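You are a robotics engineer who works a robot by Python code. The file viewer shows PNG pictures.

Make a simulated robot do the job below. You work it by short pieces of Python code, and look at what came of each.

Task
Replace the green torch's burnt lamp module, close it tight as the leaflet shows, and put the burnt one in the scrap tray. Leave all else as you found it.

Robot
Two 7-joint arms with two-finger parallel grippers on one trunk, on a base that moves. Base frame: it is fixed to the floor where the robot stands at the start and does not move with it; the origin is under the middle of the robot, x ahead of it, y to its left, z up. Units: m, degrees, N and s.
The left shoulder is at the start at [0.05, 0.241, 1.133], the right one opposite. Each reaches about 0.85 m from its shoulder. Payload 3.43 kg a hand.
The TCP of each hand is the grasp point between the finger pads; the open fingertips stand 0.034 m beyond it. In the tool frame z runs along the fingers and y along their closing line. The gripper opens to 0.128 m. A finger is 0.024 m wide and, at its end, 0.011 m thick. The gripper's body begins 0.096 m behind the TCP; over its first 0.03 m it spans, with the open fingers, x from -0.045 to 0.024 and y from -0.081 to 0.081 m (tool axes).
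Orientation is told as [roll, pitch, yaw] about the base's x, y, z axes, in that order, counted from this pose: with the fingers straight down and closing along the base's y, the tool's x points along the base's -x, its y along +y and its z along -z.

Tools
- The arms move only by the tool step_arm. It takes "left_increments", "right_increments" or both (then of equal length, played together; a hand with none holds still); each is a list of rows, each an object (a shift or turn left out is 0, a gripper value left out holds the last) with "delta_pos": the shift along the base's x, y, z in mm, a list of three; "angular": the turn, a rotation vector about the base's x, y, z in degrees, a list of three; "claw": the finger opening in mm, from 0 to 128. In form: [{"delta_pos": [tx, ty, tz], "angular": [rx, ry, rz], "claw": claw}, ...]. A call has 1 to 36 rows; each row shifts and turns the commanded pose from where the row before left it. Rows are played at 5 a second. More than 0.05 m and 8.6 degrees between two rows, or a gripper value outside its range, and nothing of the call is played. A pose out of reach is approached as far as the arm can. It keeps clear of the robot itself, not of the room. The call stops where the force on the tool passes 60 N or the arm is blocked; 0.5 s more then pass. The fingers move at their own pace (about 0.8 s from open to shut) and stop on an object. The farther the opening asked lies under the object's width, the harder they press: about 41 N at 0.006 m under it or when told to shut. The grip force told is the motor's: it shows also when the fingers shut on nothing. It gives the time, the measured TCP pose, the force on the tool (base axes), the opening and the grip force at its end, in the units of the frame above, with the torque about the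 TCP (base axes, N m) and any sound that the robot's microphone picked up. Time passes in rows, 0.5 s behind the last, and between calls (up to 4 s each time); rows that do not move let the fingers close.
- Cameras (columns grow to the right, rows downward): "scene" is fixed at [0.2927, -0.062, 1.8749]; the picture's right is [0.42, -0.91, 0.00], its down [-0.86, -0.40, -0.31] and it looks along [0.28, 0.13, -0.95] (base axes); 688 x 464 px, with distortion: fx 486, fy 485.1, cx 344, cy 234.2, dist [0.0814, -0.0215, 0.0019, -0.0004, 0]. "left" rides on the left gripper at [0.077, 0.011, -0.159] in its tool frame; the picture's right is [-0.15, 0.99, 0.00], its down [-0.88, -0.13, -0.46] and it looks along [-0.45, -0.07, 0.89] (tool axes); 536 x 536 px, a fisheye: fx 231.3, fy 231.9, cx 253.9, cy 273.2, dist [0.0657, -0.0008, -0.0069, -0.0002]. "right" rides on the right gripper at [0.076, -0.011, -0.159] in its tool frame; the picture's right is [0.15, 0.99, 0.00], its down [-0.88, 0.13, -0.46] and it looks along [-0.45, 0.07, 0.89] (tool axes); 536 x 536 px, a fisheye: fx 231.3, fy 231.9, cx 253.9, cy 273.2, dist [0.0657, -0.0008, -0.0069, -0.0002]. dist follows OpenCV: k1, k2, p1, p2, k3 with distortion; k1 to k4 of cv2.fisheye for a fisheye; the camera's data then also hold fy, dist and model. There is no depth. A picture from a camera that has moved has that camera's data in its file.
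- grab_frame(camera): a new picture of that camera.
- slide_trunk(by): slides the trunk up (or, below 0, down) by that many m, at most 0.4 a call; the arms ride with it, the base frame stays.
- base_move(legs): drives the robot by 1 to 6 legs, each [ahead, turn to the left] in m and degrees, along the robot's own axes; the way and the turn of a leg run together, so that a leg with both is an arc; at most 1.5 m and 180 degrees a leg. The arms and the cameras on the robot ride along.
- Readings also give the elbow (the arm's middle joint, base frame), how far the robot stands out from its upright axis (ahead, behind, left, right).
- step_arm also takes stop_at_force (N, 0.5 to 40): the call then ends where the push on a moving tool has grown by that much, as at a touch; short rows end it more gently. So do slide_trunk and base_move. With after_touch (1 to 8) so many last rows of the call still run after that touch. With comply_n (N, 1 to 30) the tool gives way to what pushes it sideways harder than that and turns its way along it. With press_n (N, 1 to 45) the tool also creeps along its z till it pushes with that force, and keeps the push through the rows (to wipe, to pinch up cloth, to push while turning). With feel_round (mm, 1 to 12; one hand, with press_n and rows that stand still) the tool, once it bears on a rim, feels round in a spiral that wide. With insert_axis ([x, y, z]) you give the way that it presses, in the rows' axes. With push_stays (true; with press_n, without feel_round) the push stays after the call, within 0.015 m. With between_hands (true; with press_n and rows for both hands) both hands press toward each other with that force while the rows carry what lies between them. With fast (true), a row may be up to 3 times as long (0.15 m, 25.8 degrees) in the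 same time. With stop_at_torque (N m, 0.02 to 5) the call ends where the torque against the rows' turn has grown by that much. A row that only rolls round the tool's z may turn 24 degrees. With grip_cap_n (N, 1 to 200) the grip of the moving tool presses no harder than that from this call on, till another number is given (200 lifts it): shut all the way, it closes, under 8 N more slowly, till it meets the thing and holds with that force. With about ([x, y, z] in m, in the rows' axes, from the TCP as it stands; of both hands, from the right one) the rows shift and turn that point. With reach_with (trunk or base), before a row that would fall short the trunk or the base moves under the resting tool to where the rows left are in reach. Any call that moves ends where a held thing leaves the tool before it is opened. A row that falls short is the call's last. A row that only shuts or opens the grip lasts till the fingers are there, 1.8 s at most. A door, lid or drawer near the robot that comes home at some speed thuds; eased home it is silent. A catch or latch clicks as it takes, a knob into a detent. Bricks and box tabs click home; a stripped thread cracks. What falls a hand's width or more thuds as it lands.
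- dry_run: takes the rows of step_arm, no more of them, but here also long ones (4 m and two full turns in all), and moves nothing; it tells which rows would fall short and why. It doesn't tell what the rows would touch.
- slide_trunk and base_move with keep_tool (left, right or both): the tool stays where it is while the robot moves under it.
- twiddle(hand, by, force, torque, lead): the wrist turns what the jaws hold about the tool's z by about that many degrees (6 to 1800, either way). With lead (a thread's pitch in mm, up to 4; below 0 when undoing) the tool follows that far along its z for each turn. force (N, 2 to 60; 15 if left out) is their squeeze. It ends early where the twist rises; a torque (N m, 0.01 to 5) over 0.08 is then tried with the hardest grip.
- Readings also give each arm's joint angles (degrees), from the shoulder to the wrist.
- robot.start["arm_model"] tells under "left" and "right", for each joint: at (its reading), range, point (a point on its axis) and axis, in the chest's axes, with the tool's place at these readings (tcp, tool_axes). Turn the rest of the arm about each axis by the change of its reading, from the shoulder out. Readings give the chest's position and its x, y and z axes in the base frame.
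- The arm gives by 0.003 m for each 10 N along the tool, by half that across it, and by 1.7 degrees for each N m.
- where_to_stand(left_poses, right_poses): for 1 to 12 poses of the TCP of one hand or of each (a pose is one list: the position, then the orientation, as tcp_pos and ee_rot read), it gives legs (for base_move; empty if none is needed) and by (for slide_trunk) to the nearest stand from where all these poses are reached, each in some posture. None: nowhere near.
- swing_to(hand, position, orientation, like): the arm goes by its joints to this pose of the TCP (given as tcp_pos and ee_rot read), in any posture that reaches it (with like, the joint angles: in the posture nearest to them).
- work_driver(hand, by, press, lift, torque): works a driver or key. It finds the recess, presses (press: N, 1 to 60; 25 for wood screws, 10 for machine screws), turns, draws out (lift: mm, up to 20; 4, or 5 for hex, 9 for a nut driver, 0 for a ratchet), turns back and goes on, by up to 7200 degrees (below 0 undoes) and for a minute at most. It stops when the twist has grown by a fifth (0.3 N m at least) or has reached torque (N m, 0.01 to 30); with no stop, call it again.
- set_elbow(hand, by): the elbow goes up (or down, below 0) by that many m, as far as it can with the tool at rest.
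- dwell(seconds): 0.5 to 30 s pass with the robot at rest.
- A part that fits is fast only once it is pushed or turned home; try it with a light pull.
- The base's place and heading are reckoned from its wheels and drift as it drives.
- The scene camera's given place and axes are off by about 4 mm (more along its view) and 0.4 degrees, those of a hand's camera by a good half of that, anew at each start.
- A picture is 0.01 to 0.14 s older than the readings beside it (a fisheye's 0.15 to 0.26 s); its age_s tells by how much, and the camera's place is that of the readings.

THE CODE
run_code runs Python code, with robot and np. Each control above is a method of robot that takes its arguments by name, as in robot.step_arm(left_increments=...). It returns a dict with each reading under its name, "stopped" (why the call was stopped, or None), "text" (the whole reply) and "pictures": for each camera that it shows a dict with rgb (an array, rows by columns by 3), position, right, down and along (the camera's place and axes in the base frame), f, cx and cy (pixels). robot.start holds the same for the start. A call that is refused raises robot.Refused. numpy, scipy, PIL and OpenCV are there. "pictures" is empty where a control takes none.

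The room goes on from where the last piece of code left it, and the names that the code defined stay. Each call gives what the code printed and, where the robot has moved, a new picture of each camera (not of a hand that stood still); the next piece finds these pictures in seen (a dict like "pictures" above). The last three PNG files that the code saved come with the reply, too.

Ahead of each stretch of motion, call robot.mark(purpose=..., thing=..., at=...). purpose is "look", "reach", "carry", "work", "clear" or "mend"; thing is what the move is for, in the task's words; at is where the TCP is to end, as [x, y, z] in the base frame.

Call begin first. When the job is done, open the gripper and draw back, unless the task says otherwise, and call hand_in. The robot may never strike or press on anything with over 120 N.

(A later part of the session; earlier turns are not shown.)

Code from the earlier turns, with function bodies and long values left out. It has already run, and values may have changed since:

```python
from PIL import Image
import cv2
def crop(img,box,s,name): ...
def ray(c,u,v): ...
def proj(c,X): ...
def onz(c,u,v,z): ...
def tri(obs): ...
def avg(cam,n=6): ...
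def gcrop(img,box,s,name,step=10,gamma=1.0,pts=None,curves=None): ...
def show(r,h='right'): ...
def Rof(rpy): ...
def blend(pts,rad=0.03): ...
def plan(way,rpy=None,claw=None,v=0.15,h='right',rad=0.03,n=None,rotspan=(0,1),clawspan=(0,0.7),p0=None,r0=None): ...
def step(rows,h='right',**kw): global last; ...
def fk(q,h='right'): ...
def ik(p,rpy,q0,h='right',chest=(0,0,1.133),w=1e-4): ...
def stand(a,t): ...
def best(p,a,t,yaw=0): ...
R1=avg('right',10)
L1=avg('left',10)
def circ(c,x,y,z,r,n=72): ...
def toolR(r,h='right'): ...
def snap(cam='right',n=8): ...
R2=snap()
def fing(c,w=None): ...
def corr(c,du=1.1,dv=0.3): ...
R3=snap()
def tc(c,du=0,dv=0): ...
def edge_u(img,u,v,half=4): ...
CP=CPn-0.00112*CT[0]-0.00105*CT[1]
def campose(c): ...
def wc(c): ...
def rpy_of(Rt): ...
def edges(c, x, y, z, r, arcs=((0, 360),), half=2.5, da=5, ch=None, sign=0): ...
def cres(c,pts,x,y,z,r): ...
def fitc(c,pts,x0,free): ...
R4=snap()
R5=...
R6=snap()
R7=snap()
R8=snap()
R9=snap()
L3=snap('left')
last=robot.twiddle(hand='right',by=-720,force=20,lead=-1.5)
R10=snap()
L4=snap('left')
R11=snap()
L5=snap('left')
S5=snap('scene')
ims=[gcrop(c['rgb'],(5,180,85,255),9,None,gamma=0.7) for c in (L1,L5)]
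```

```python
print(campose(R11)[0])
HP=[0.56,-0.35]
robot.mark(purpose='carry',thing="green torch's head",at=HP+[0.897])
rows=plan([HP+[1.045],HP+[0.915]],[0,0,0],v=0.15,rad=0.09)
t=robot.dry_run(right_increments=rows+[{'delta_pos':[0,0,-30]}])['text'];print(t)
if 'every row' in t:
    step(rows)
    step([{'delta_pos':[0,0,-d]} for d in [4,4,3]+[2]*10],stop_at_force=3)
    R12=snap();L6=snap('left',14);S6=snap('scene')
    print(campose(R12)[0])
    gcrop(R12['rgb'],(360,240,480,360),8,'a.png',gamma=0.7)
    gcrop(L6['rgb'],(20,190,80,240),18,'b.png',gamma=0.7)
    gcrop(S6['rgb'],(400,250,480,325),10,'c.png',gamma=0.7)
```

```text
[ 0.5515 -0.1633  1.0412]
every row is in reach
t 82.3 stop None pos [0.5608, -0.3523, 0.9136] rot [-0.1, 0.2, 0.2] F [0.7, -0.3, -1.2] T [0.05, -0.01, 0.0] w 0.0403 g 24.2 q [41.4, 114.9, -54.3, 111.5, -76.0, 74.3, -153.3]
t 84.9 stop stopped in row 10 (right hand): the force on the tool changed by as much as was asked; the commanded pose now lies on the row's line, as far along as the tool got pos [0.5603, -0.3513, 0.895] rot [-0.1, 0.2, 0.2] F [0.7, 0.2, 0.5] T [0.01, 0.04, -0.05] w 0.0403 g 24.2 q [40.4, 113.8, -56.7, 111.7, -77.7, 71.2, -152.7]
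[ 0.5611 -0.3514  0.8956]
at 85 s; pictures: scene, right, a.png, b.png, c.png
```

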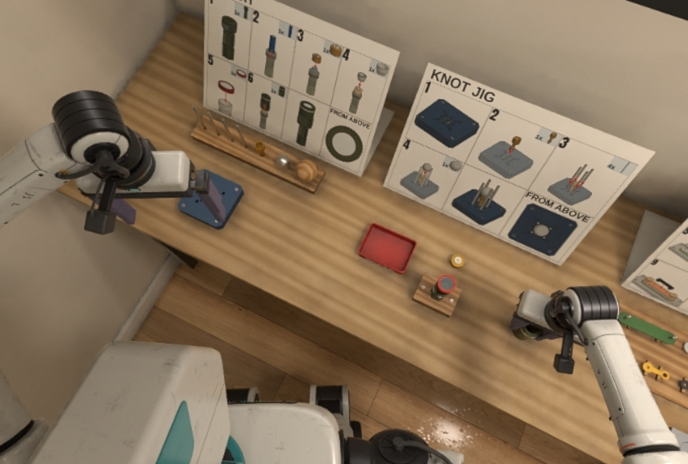

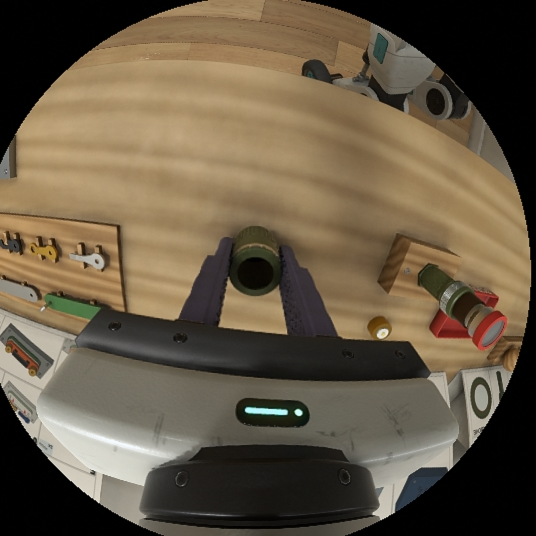

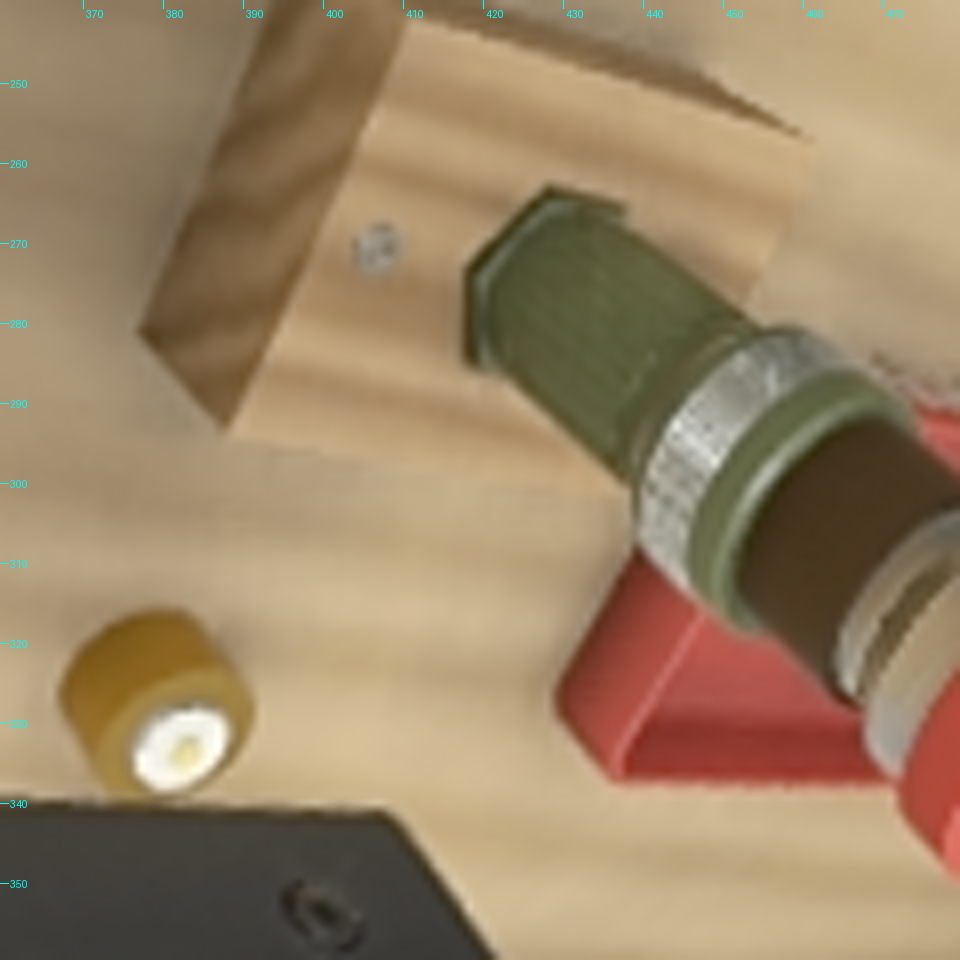

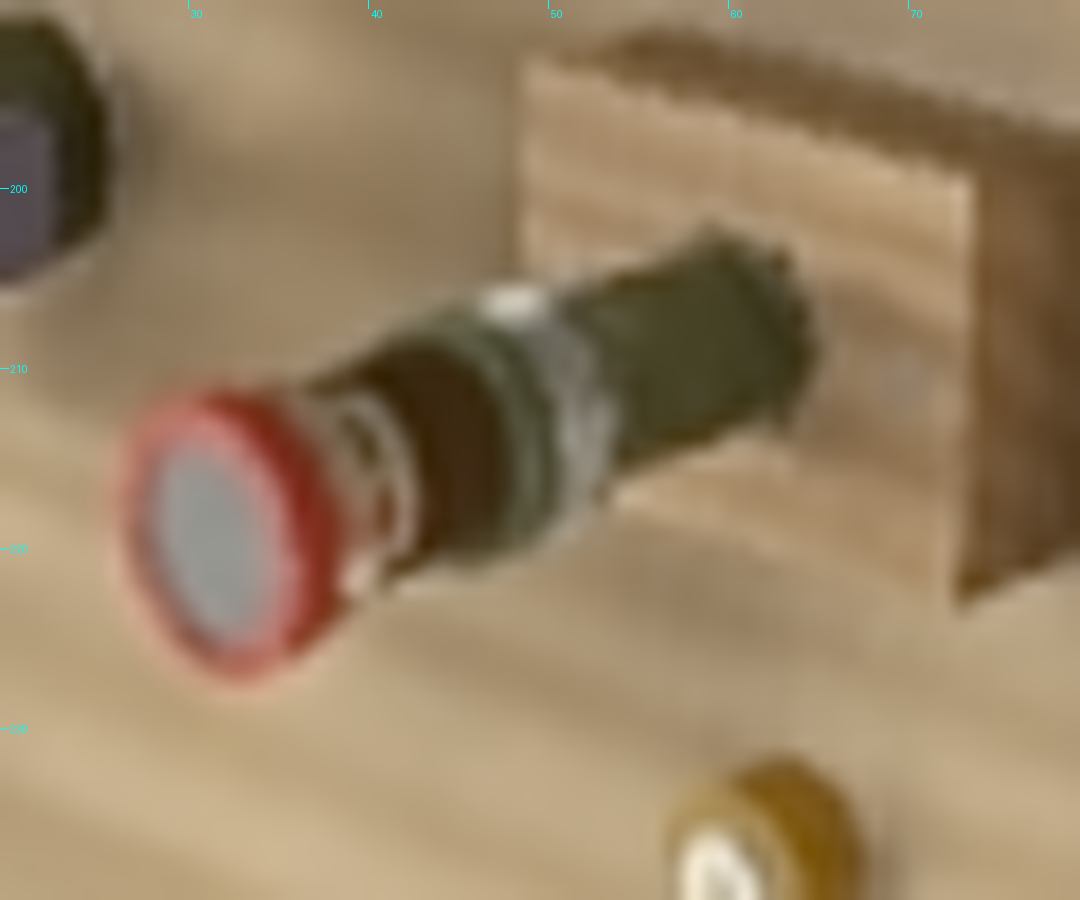

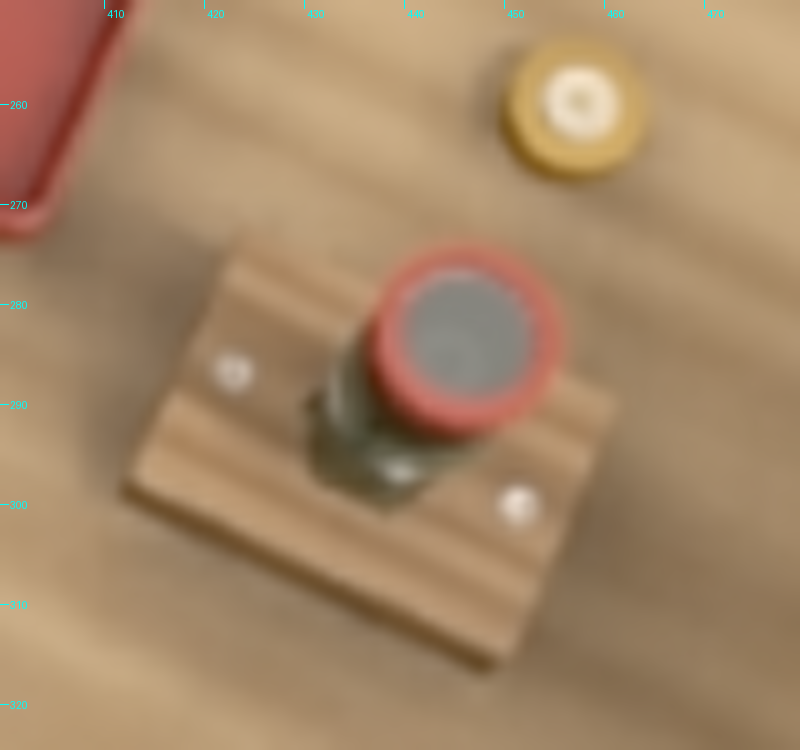

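```python
from PIL import ImageDraw
def side(c,x,y,z0,z1,hw=0.03,sc=9000,circles=(),gamma=0.75,name=None):
    o=np.array(c['position']); n=np.array([x-o[0],y-o[1],0]);n/=np.linalg.norm(n); ex=np.array([n[1],-n[0],0])
    uu,vv=np.meshgrid(np.arange(int(2*hw*sc)),np.arange(int((z1-z0)*sc)))
    X=np.array([x,y,z1])+(uu.reshape(-1,1)/sc-hw)*ex-vv.reshape(-1,1)/sc*np.array([0,0,1.])
    pp=proj(c,X).astype(np.float32)
    im=cv2.remap(c['rgb'].astype(np.float32),pp[:,0].reshape(uu.shape),pp[:,1].reshape(uu.shape),cv2.INTER_CUBIC)
    im=Image.fromarray((255*(np.clip(im,0,255)/255)**gamma).astype(np.uint8)); d=ImageDraw.Draw(im)
    for z in np.arange(np.ceil(z0*200)/200,z1,0.005):
        Y=(z1-z)*sc; d.line([(0,Y),(8,Y)],fill=(0,255,255)); d.text((10,Y-5),'%.3f'%z,fill=(0,255,255))
    cols=[(255,0,255),(0,255,255),(255,255,0),(0,255,0),(255,255,255),(80,80,255)]
    for i,(cx,cy,cz,r) in enumerate(circles):
        a=np.linspace(0,2*np.pi,73);Q=np.c_[cx+r*np.cos(a),cy+r*np.sin(a),np.full(73,cz)]-o
        Q=o+Q*(np.dot(np.array([x,y,0])-o,n)/(Q@n))[:,None]
        d.line([(((q-[x,y,0])@ex+hw)*sc,(z1-q[2])*sc) for q in Q],fill=cols[i%6])
    if name: im.save(name)
    return im
R12=snap('right',16)
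w=wc(R12)
print('screwR',tri([(wc(R1),188.6,201.8),(wc(R5),235.2,214.5),(w,406.6,270.6),(wc(R11),237.5,202.8),(wc(R8),227.3,227.5)]))
print('spare',tri([(wc(R2),278.8,271.1),(wc(R3),285.4,290.2),(wc(R6),321.5,193.5),(wc(R5),195.8,271),(w,383,333.7)]))
print('stand corner bottom',onz(w,376.8,281,0.843),onz(w,388,293.5,0.869))
gcrop(R12['rgb'],(420,265,520,360),10,'a.png',gamma=0.7)
ax=(0.5513,-0.163)
i1=side(w,*ax,0.885,0.995)
i2=side(w,*ax,0.885,0.995,circles=[(*ax,0.968,0.017),(*ax,0.960,0.017),(*ax,0.942,0.0145),(*ax,0.925,0.0145)])
Image.fromarray(np.hstack([np.array(i1),np.array(i2)])).save('b.png')
```

```text
screwR (array([ 0.5518, -0.1961,  0.8674]), [0.0007658694206363888, 0.0010489735810487871, 0.0001102626210209613, 0.00022645599970812127, 0.0012088815920315494])
spare (array([ 0.6385, -0.177 ,  0.8605]), [0.0018542526153920206, 0.002071699138348886, 0.00019076685379964216, 0.005421991883255799, 0.003206626003605805])
stand corner bottom [ 0.5794 -0.2093  0.843 ] [ 0.5798 -0.2084  0.869 ]
at 85 s; pictures: a.png, b.png
```

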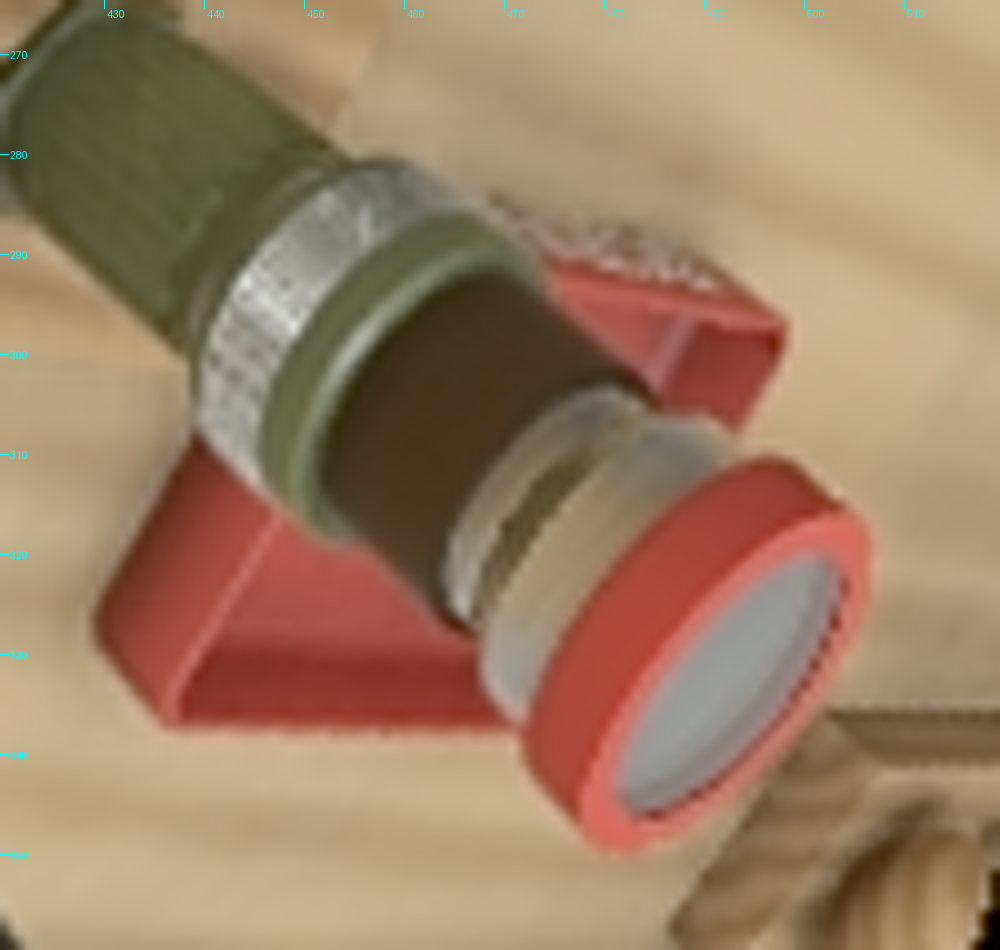

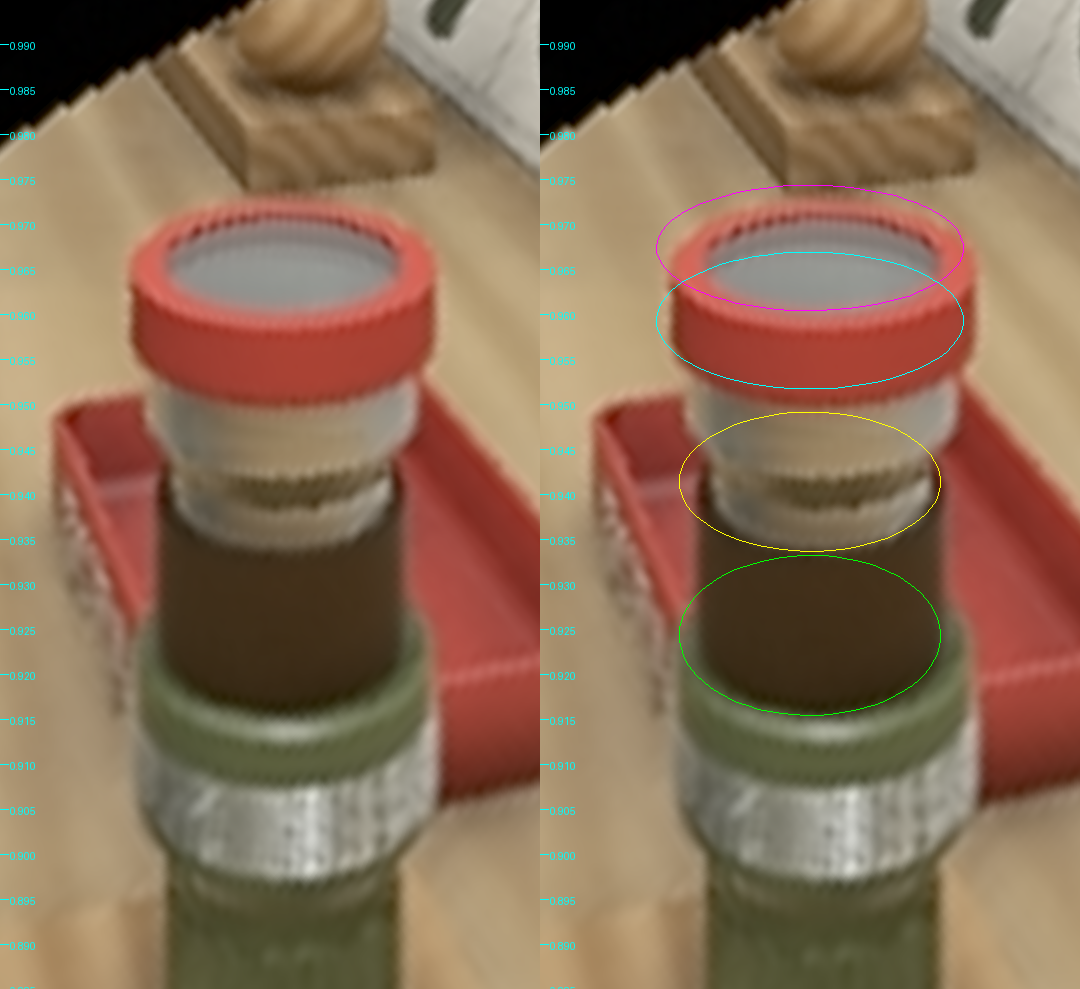

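```python
views={'R1':R1,'R2':R2,'R3':R3,'R4':R4,'R5':R5,'R6':R6,'R7':R7,'R8':R8,'R9':R9,'R10':R10,'R11':R11,'R12':R12}
feat={'sL':[0.5513,-0.1316,0.869],'sR':[0.5518,-0.1961,0.869],'led':[0.6365,-0.1765,0.864]}
rowsim=[]
for f,X in feat.items():
    r_=[]
    for k,c in views.items():
        u,v=proj(wc(c),X)[0]; x0,y0=int(round(u))-12,int(round(v))-12
        im=gcrop(c['rgb'],(x0,y0,x0+25,y0+25),9,None,step=5,pts=[(u,v)]); ImageDraw.Draw(im).text((150,205),f+' '+k,fill=(255,255,0)); r_.append(np.array(im))
    rowsim+= [np.hstack(r_[:6]),np.hstack(r_[6:])]
Image.fromarray(np.vstack(rowsim)).save('a.png')
```

```text
at 85 s; pictures: a.png
```

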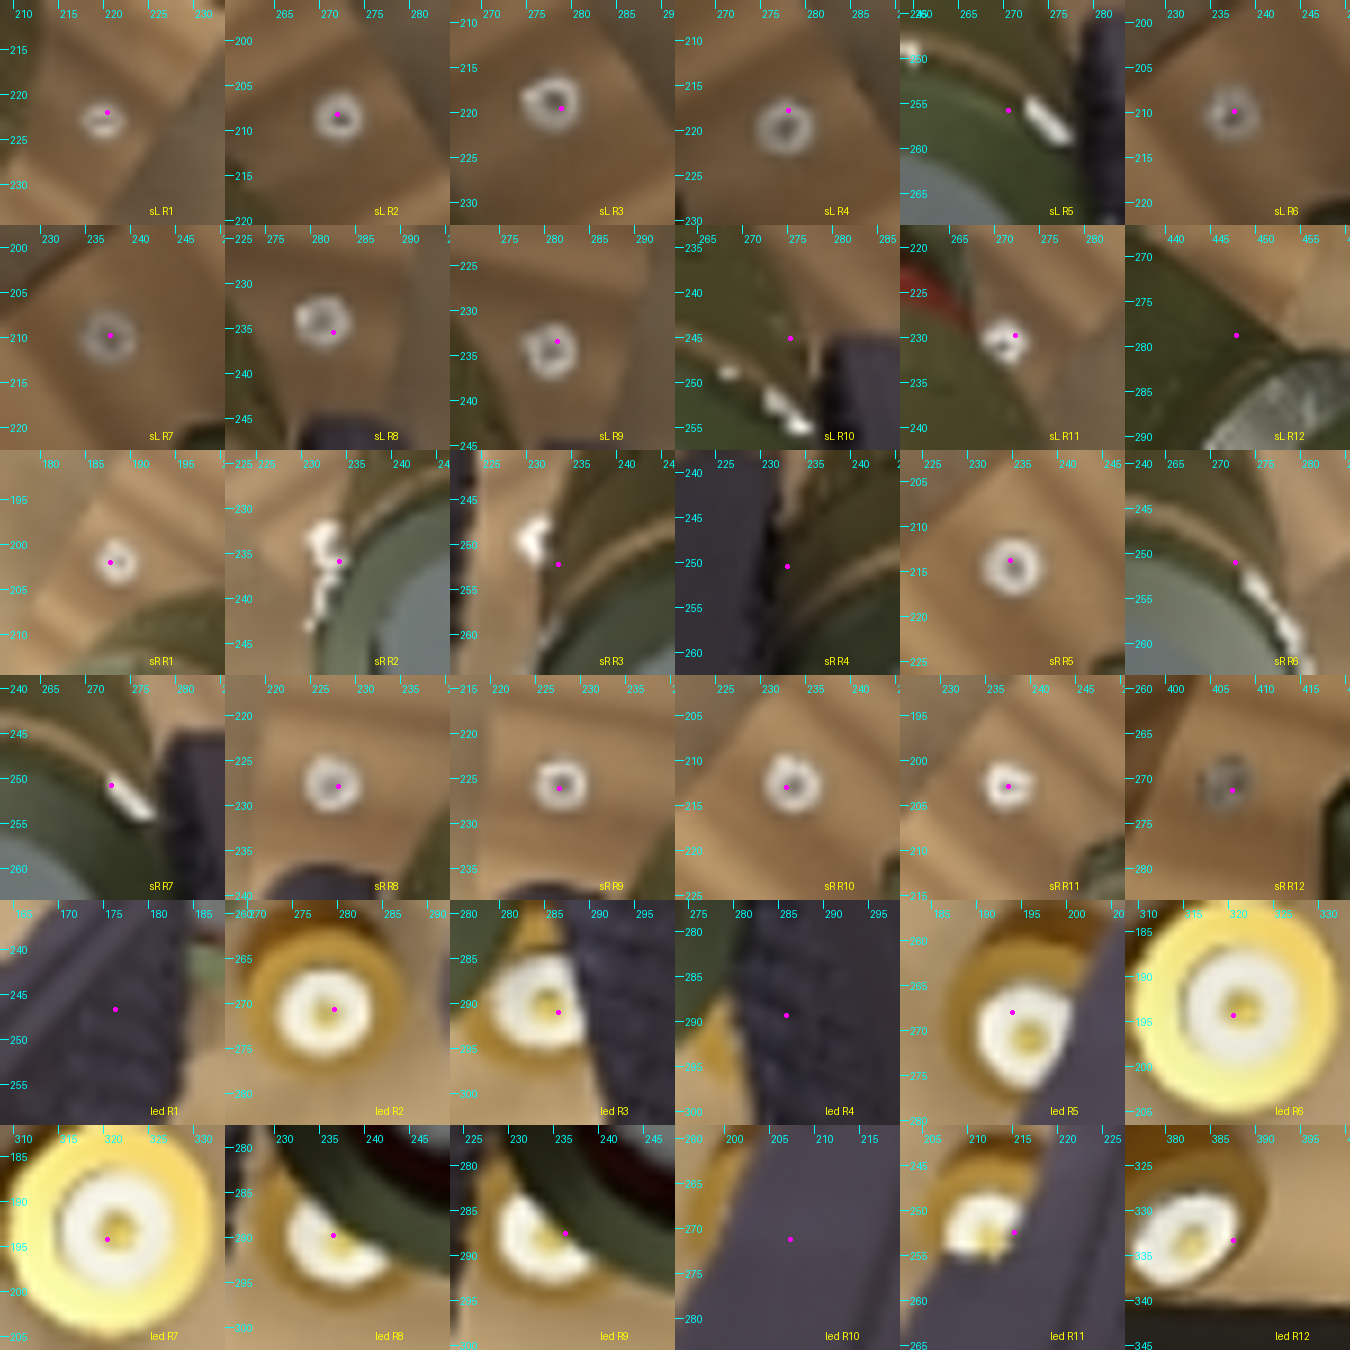

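```python
def here(c): return (campose(c)[0]+c['tcp'])/2
HEADP=here(R12);print(HEADP)
AX=[0.5515,-0.1636]
robot.mark(purpose='clear',thing="green torch's head",at=[HEADP[0],HEADP[1],0.95])
step([{'claw':56}])
robot.mark(purpose='reach',thing="lens",at=AX+[0.9935])
rows=plan([[HEADP[0],HEADP[1],1.03],AX+[1.03],AX+[1.006]],[0,0,0],v=0.15,rad=0.07,p0=HEADP)
t=robot.dry_run(right_increments=rows)['text'];print(t)
step(rows)
R13=snap();print(campose(R13)[0],here(R13))
def wh(c):
    p,Rt=campose(c); p=here(c); d=dict(c); d['position']=p+Rt@CP; d['tcp']=p; d['Rt']=Rt; return d
w=wh(R13)
e=edges(w,*AX,0.9663,0.0168,((-10,190),),half=4,ch=[0,1,0])
for z in (0.964,0.9663,0.9685): print(fitc(w,e,AX+[z,0.0168],[0,1,3]))
gcrop(R13['rgb'],(200,195,310,295),9,'a.png',gamma=0.8,pts=e,curves=[circ(w,*AX,0.9663,0.0168)])
```

```text
[ 0.5607 -0.3513  0.8953]
t 85.7 stop None pos [0.5603, -0.3513, 0.895] rot [-0.1, 0.2, 0.2] F [-0.2, 0.2, -0.8] T [0.02, -0.02, 0.03] w 0.0559 g 0.1 q [40.4, 113.9, -56.7, 111.8, -77.7, 71.2, -152.7]
every row is in reach
t 88.5 stop None pos [0.5512, -0.1631, 1.0052] rot [-0.1, -0.5, -0.4] F [-0.2, 0.0, 0.3] T [-0.01, -0.01, 0.01] w 0.0559 g 0.0 q [-6.8, 115.2, 14.9, 120.0, -65.2, 83.3, -120.2]
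[ 0.5515 -0.1635  1.0063] [ 0.5513 -0.1633  1.0057]
(array([ 0.5519, -0.1628,  0.964 ,  0.0167]), 0.11055430639261879)
(array([ 0.551 , -0.1629,  0.9663,  0.0166]), 0.10927791479961448)
(array([ 0.5501, -0.1631,  0.9685,  0.0164]), 0.1080571144330839)
at 89 s; pictures: scene, right, a.png
```

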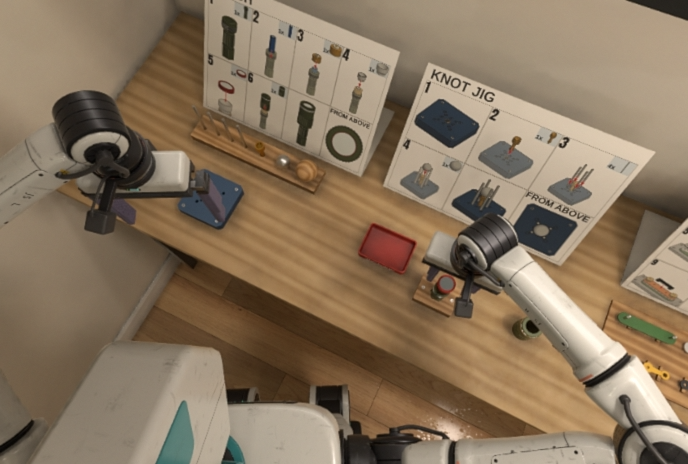

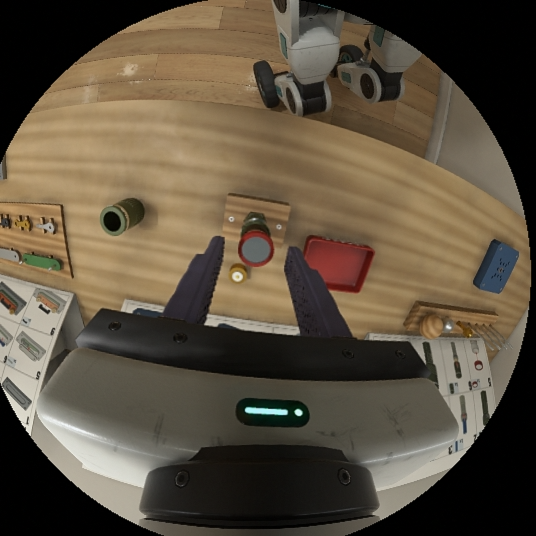

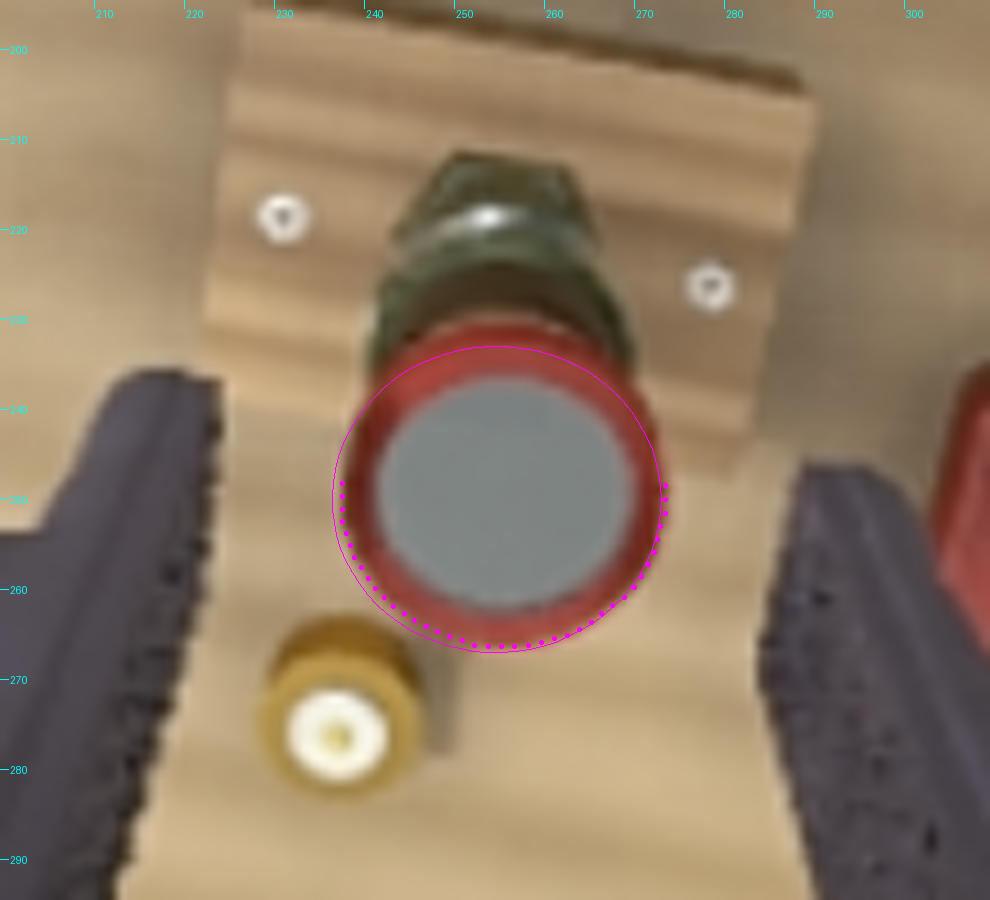

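```python
step(plan([[0.5511,-0.163,0.9932]],[0,0,-0.4],claw=44,n=3,p0=here(R13)))
R14=snap();print(here(R14))
step([{'claw':20}],grip_cap_n=12)
R15=snap();L7=snap('left');print(here(R15))
robot.mark(purpose='carry',thing="lens",at=[0.49,-0.28,0.878])
step([{'delta_pos':[0,0,d]} for d in (2,4,5,4)],stop_at_force=5)
R16=snap();L8=snap('left');print(here(R16))
ims=[gcrop(c['rgb'],(215,200,295,290),6,None,gamma=0.7,curves=[circ(tc(c),0,0,0.027,0.0166)]) for c in (R14,R15,R16)]
Image.fromarray(np.hstack([np.array(i) for i in ims])).save('a.png')
ims=[gcrop(c['rgb'],(5,180,85,255),9,None,gamma=0.7) for c in (L7,L8)]
Image.fromarray(np.hstack([np.array(i) for i in ims])).save('b.png')
```

```text
t 89.6 stop None pos [0.5528, -0.1632, 0.9921] rot [0.3, 0.2, 0.1] F [-0.5, 0.5, -0.4] T [0.02, 0.0, -0.02] w 0.0442 g 0.0 q [-8.1, 114.4, 14.1, 120.3, -66.2, 82.1, -120.5]
[ 0.5521 -0.1634  0.993 ]
t 90.7 stop None pos [0.5528, -0.1633, 0.992] rot [0.3, 0.1, 0.1] F [-0.4, -0.2, -0.4] T [0.03, -0.03, -0.03] w 0.0333 g 11.7 q [-8.1, 114.4, 14.0, 120.3, -66.2, 82.1, -120.5]
[ 0.5521 -0.1635  0.9929]
t 91.9 stop None pos [0.5518, -0.1627, 1.008] rot [0.3, 0.1, 0.1] F [-0.1, -0.5, -0.7] T [0.01, -0.01, 0.01] w 0.0333 g 11.5 q [-7.1, 115.3, 15.3, 119.2, -64.1, 83.8, -121.2]
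[ 0.5516 -0.163   1.0079]
at 92 s; pictures: scene, right, a.png, b.png
```

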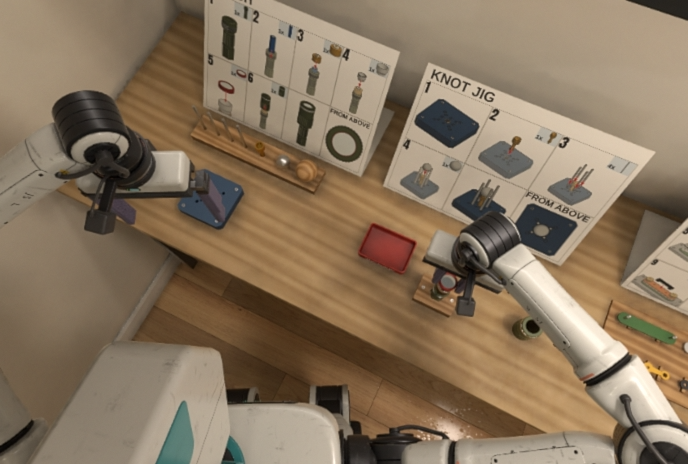

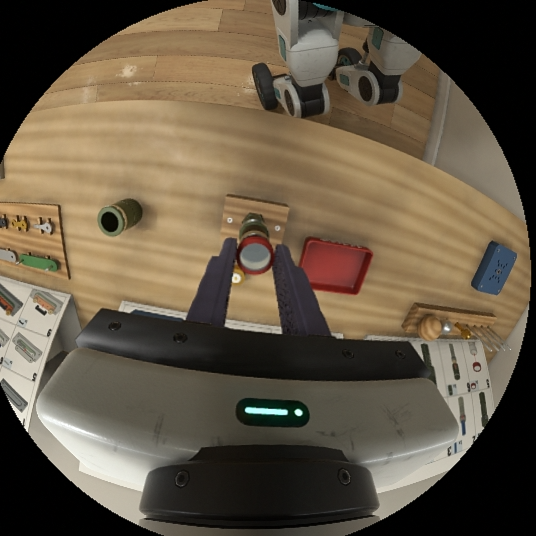

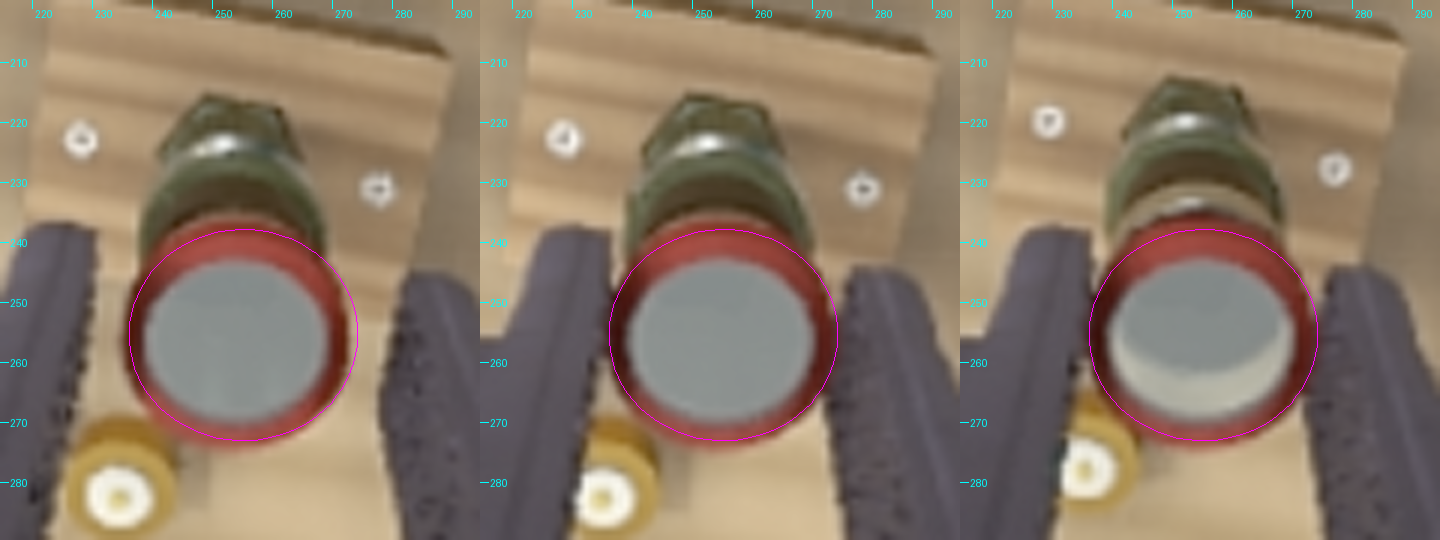

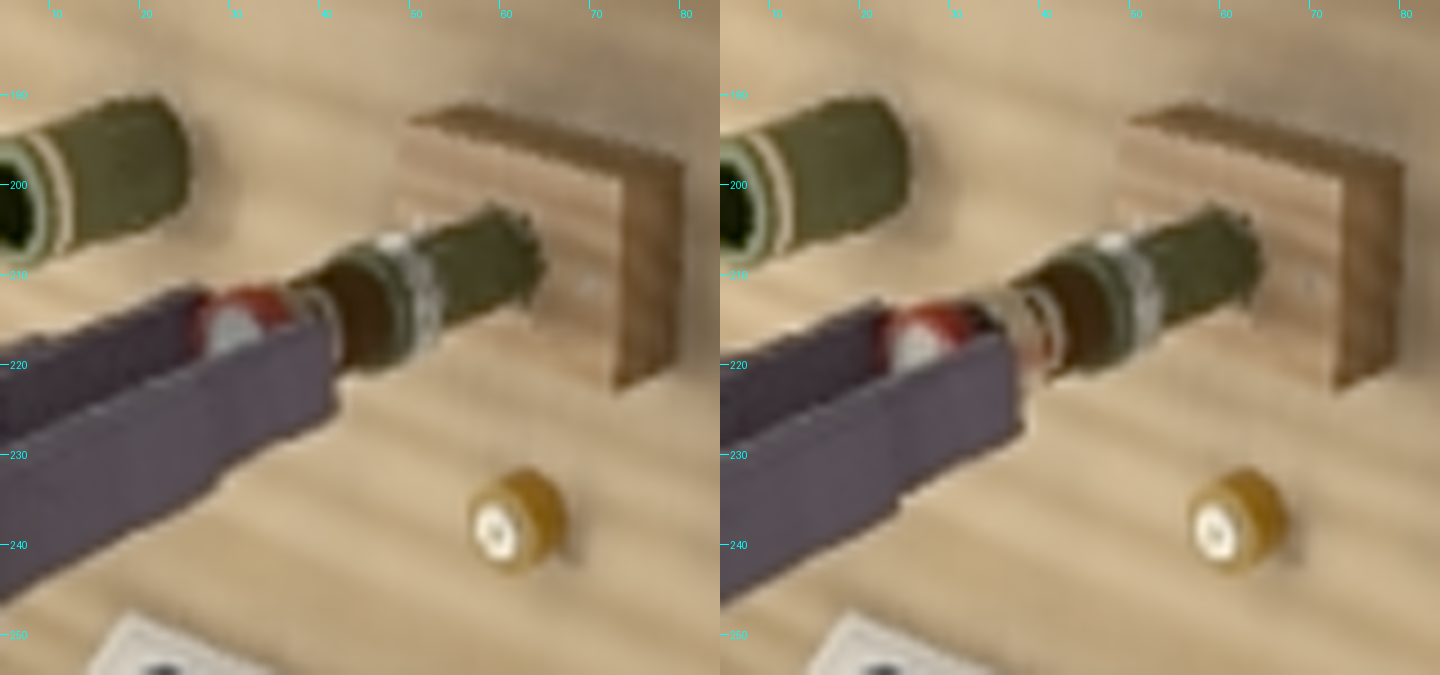

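```python
LP=[0.505,-0.275]
robot.mark(purpose='carry',thing="lens",at=LP+[0.878])
rows=plan([LP+[1.02],LP+[0.890]],None,v=0.14,rad=0.06,p0=here(R16))
t=robot.dry_run(right_increments=rows+[{'delta_pos':[0,0,-20]}])['text'];print(t)
if 'every row' in t:
    step(rows)
    step([{'delta_pos':[0,0,-d]} for d in [4,3]+[1.5]*10],stop_at_force=3)
    R17=snap('right',12);S7=snap('scene');LENSP=here(R17)
    print(LENSP)
    side(wh(R17),*AX,0.885,0.995,name='a.png',circles=[(*AX,0.961,0.015),(*AX,0.9405,0.0135)])
    ims=[gcrop(c['rgb'],(215,200,295,290),7,None,gamma=0.7,curves=[circ(tc(c),0,0,0.027,0.0166)]) for c in (R16,R17)]
    Image.fromarray(np.hstack([np.array(i) for i in ims])).save('b.png')
    gcrop(S7['rgb'],(400,250,520,360),8,'c.png',gamma=0.7)
```

```text
every row is in reach
t 94.4 stop None pos [0.5047, -0.2761, 0.8907] rot [0.3, 0.2, 0.1] F [0.0, 0.0, -1.0] T [-0.05, -0.02, 0.01] w 0.0333 g 11.8 q [39.3, 115.3, -53.9, 129.9, -81.5, 68.8, -134.4]
t 96.9 stop stopped in row 10 (right hand): the force on the tool changed by as much as was asked; the commanded pose now lies on the row's line, as far along as the tool got pos [0.5048, -0.2756, 0.8745] rot [0.3, 0.1, 0.1] F [0.4, 0.4, 0.8] T [-0.01, -0.03, -0.01] w 0.0333 g 11.5 q [37.9, 114.1, -55.9, 129.7, -84.2, 66.5, -133.5]
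[ 0.5039 -0.2757  0.8742]
at 97 s; pictures: scene, right, a.png, b.png, c.png
```

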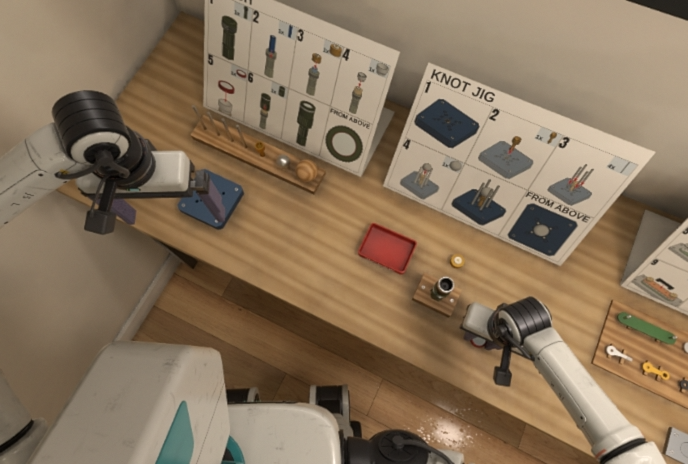

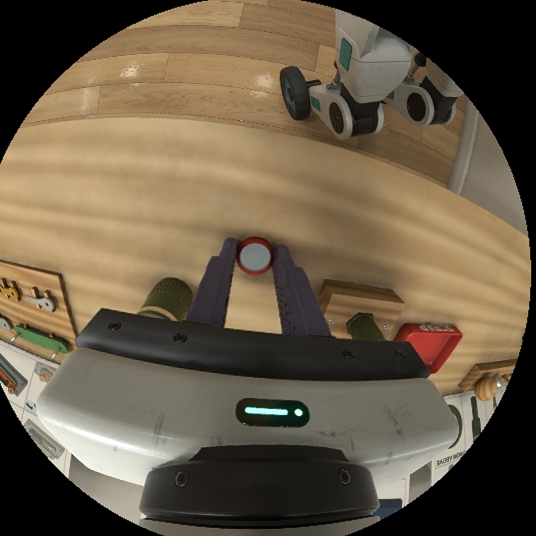

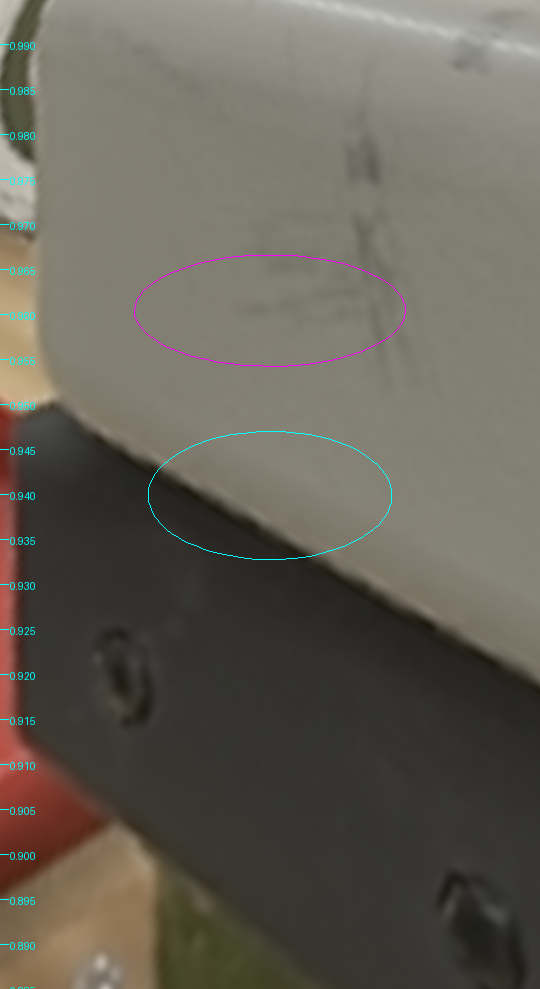

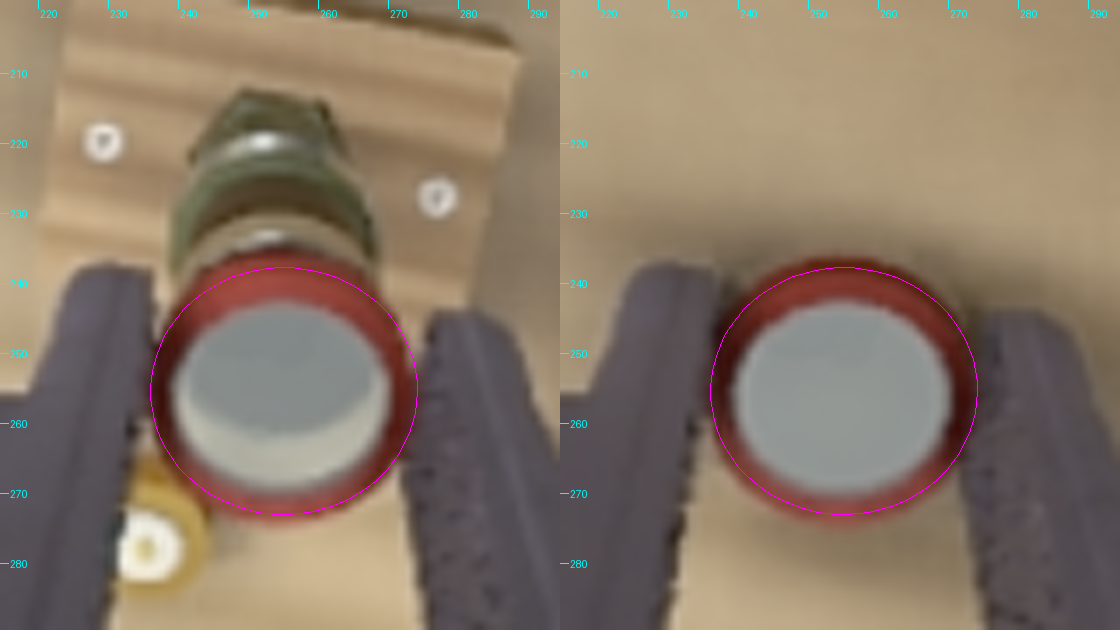

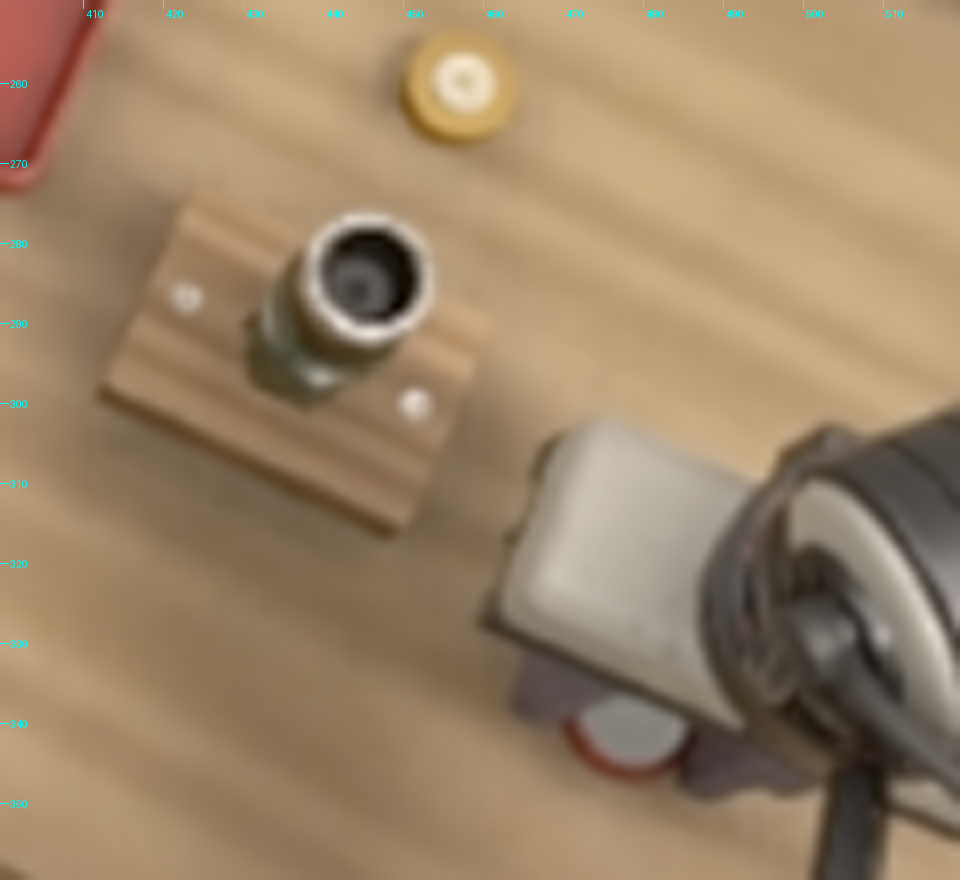

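```python
robot.mark(purpose='clear',thing="lens",at=[LENSP[0],LENSP[1],0.92])
step([{'claw':48}])
robot.mark(purpose='reach',thing="reflector",at=AX+[0.983])
rows=plan([[LENSP[0],LENSP[1],1.025],[0.5512,-0.163,1.025],[0.5512,-0.163,1.0]],[0,0,0],v=0.15,rad=0.06,p0=LENSP,r0=[0.15,0,0])
t=robot.dry_run(right_increments=rows)['text'];print(t)
step(rows)
R18=snap();print(campose(R18)[0],here(R18))
w=wh(R18)
gcrop(R18['rgb'],(200,195,310,295),9,'a.png',gamma=0.8,curves=[circ(w,0.5512,-0.163,0.960,0.015),circ(w,0.5512,-0.163,0.960,0.0125)])
L9=snap('left',12)
gcrop(L9['rgb'],(20,190,80,240),18,'b.png',gamma=0.7)
```

```text
t 97.4 stop None pos [0.5048, -0.2756, 0.8745] rot [0.3, 0.1, 0.1] F [0.0, 0.0, -0.2] T [-0.04, -0.01, 0.0] w 0.0483 g 0.0 q [38.0, 114.0, -55.9, 129.7, -84.2, 66.5, -133.5]
every row is in reach
t 100.1 stop None pos [0.5517, -0.1618, 0.9991] rot [-0.1, 0.3, -0.4] F [-0.1, -0.5, 0.0] T [-0.06, 0.0, 0.0] w 0.0483 g 0.1 q [-8.3, 115.3, 14.7, 119.9, -65.4, 82.4, -120.2]
[ 0.5515 -0.1631  0.9974] [ 0.5516 -0.1625  0.9982]
at 100 s; pictures: scene, right, a.png, b.png
```

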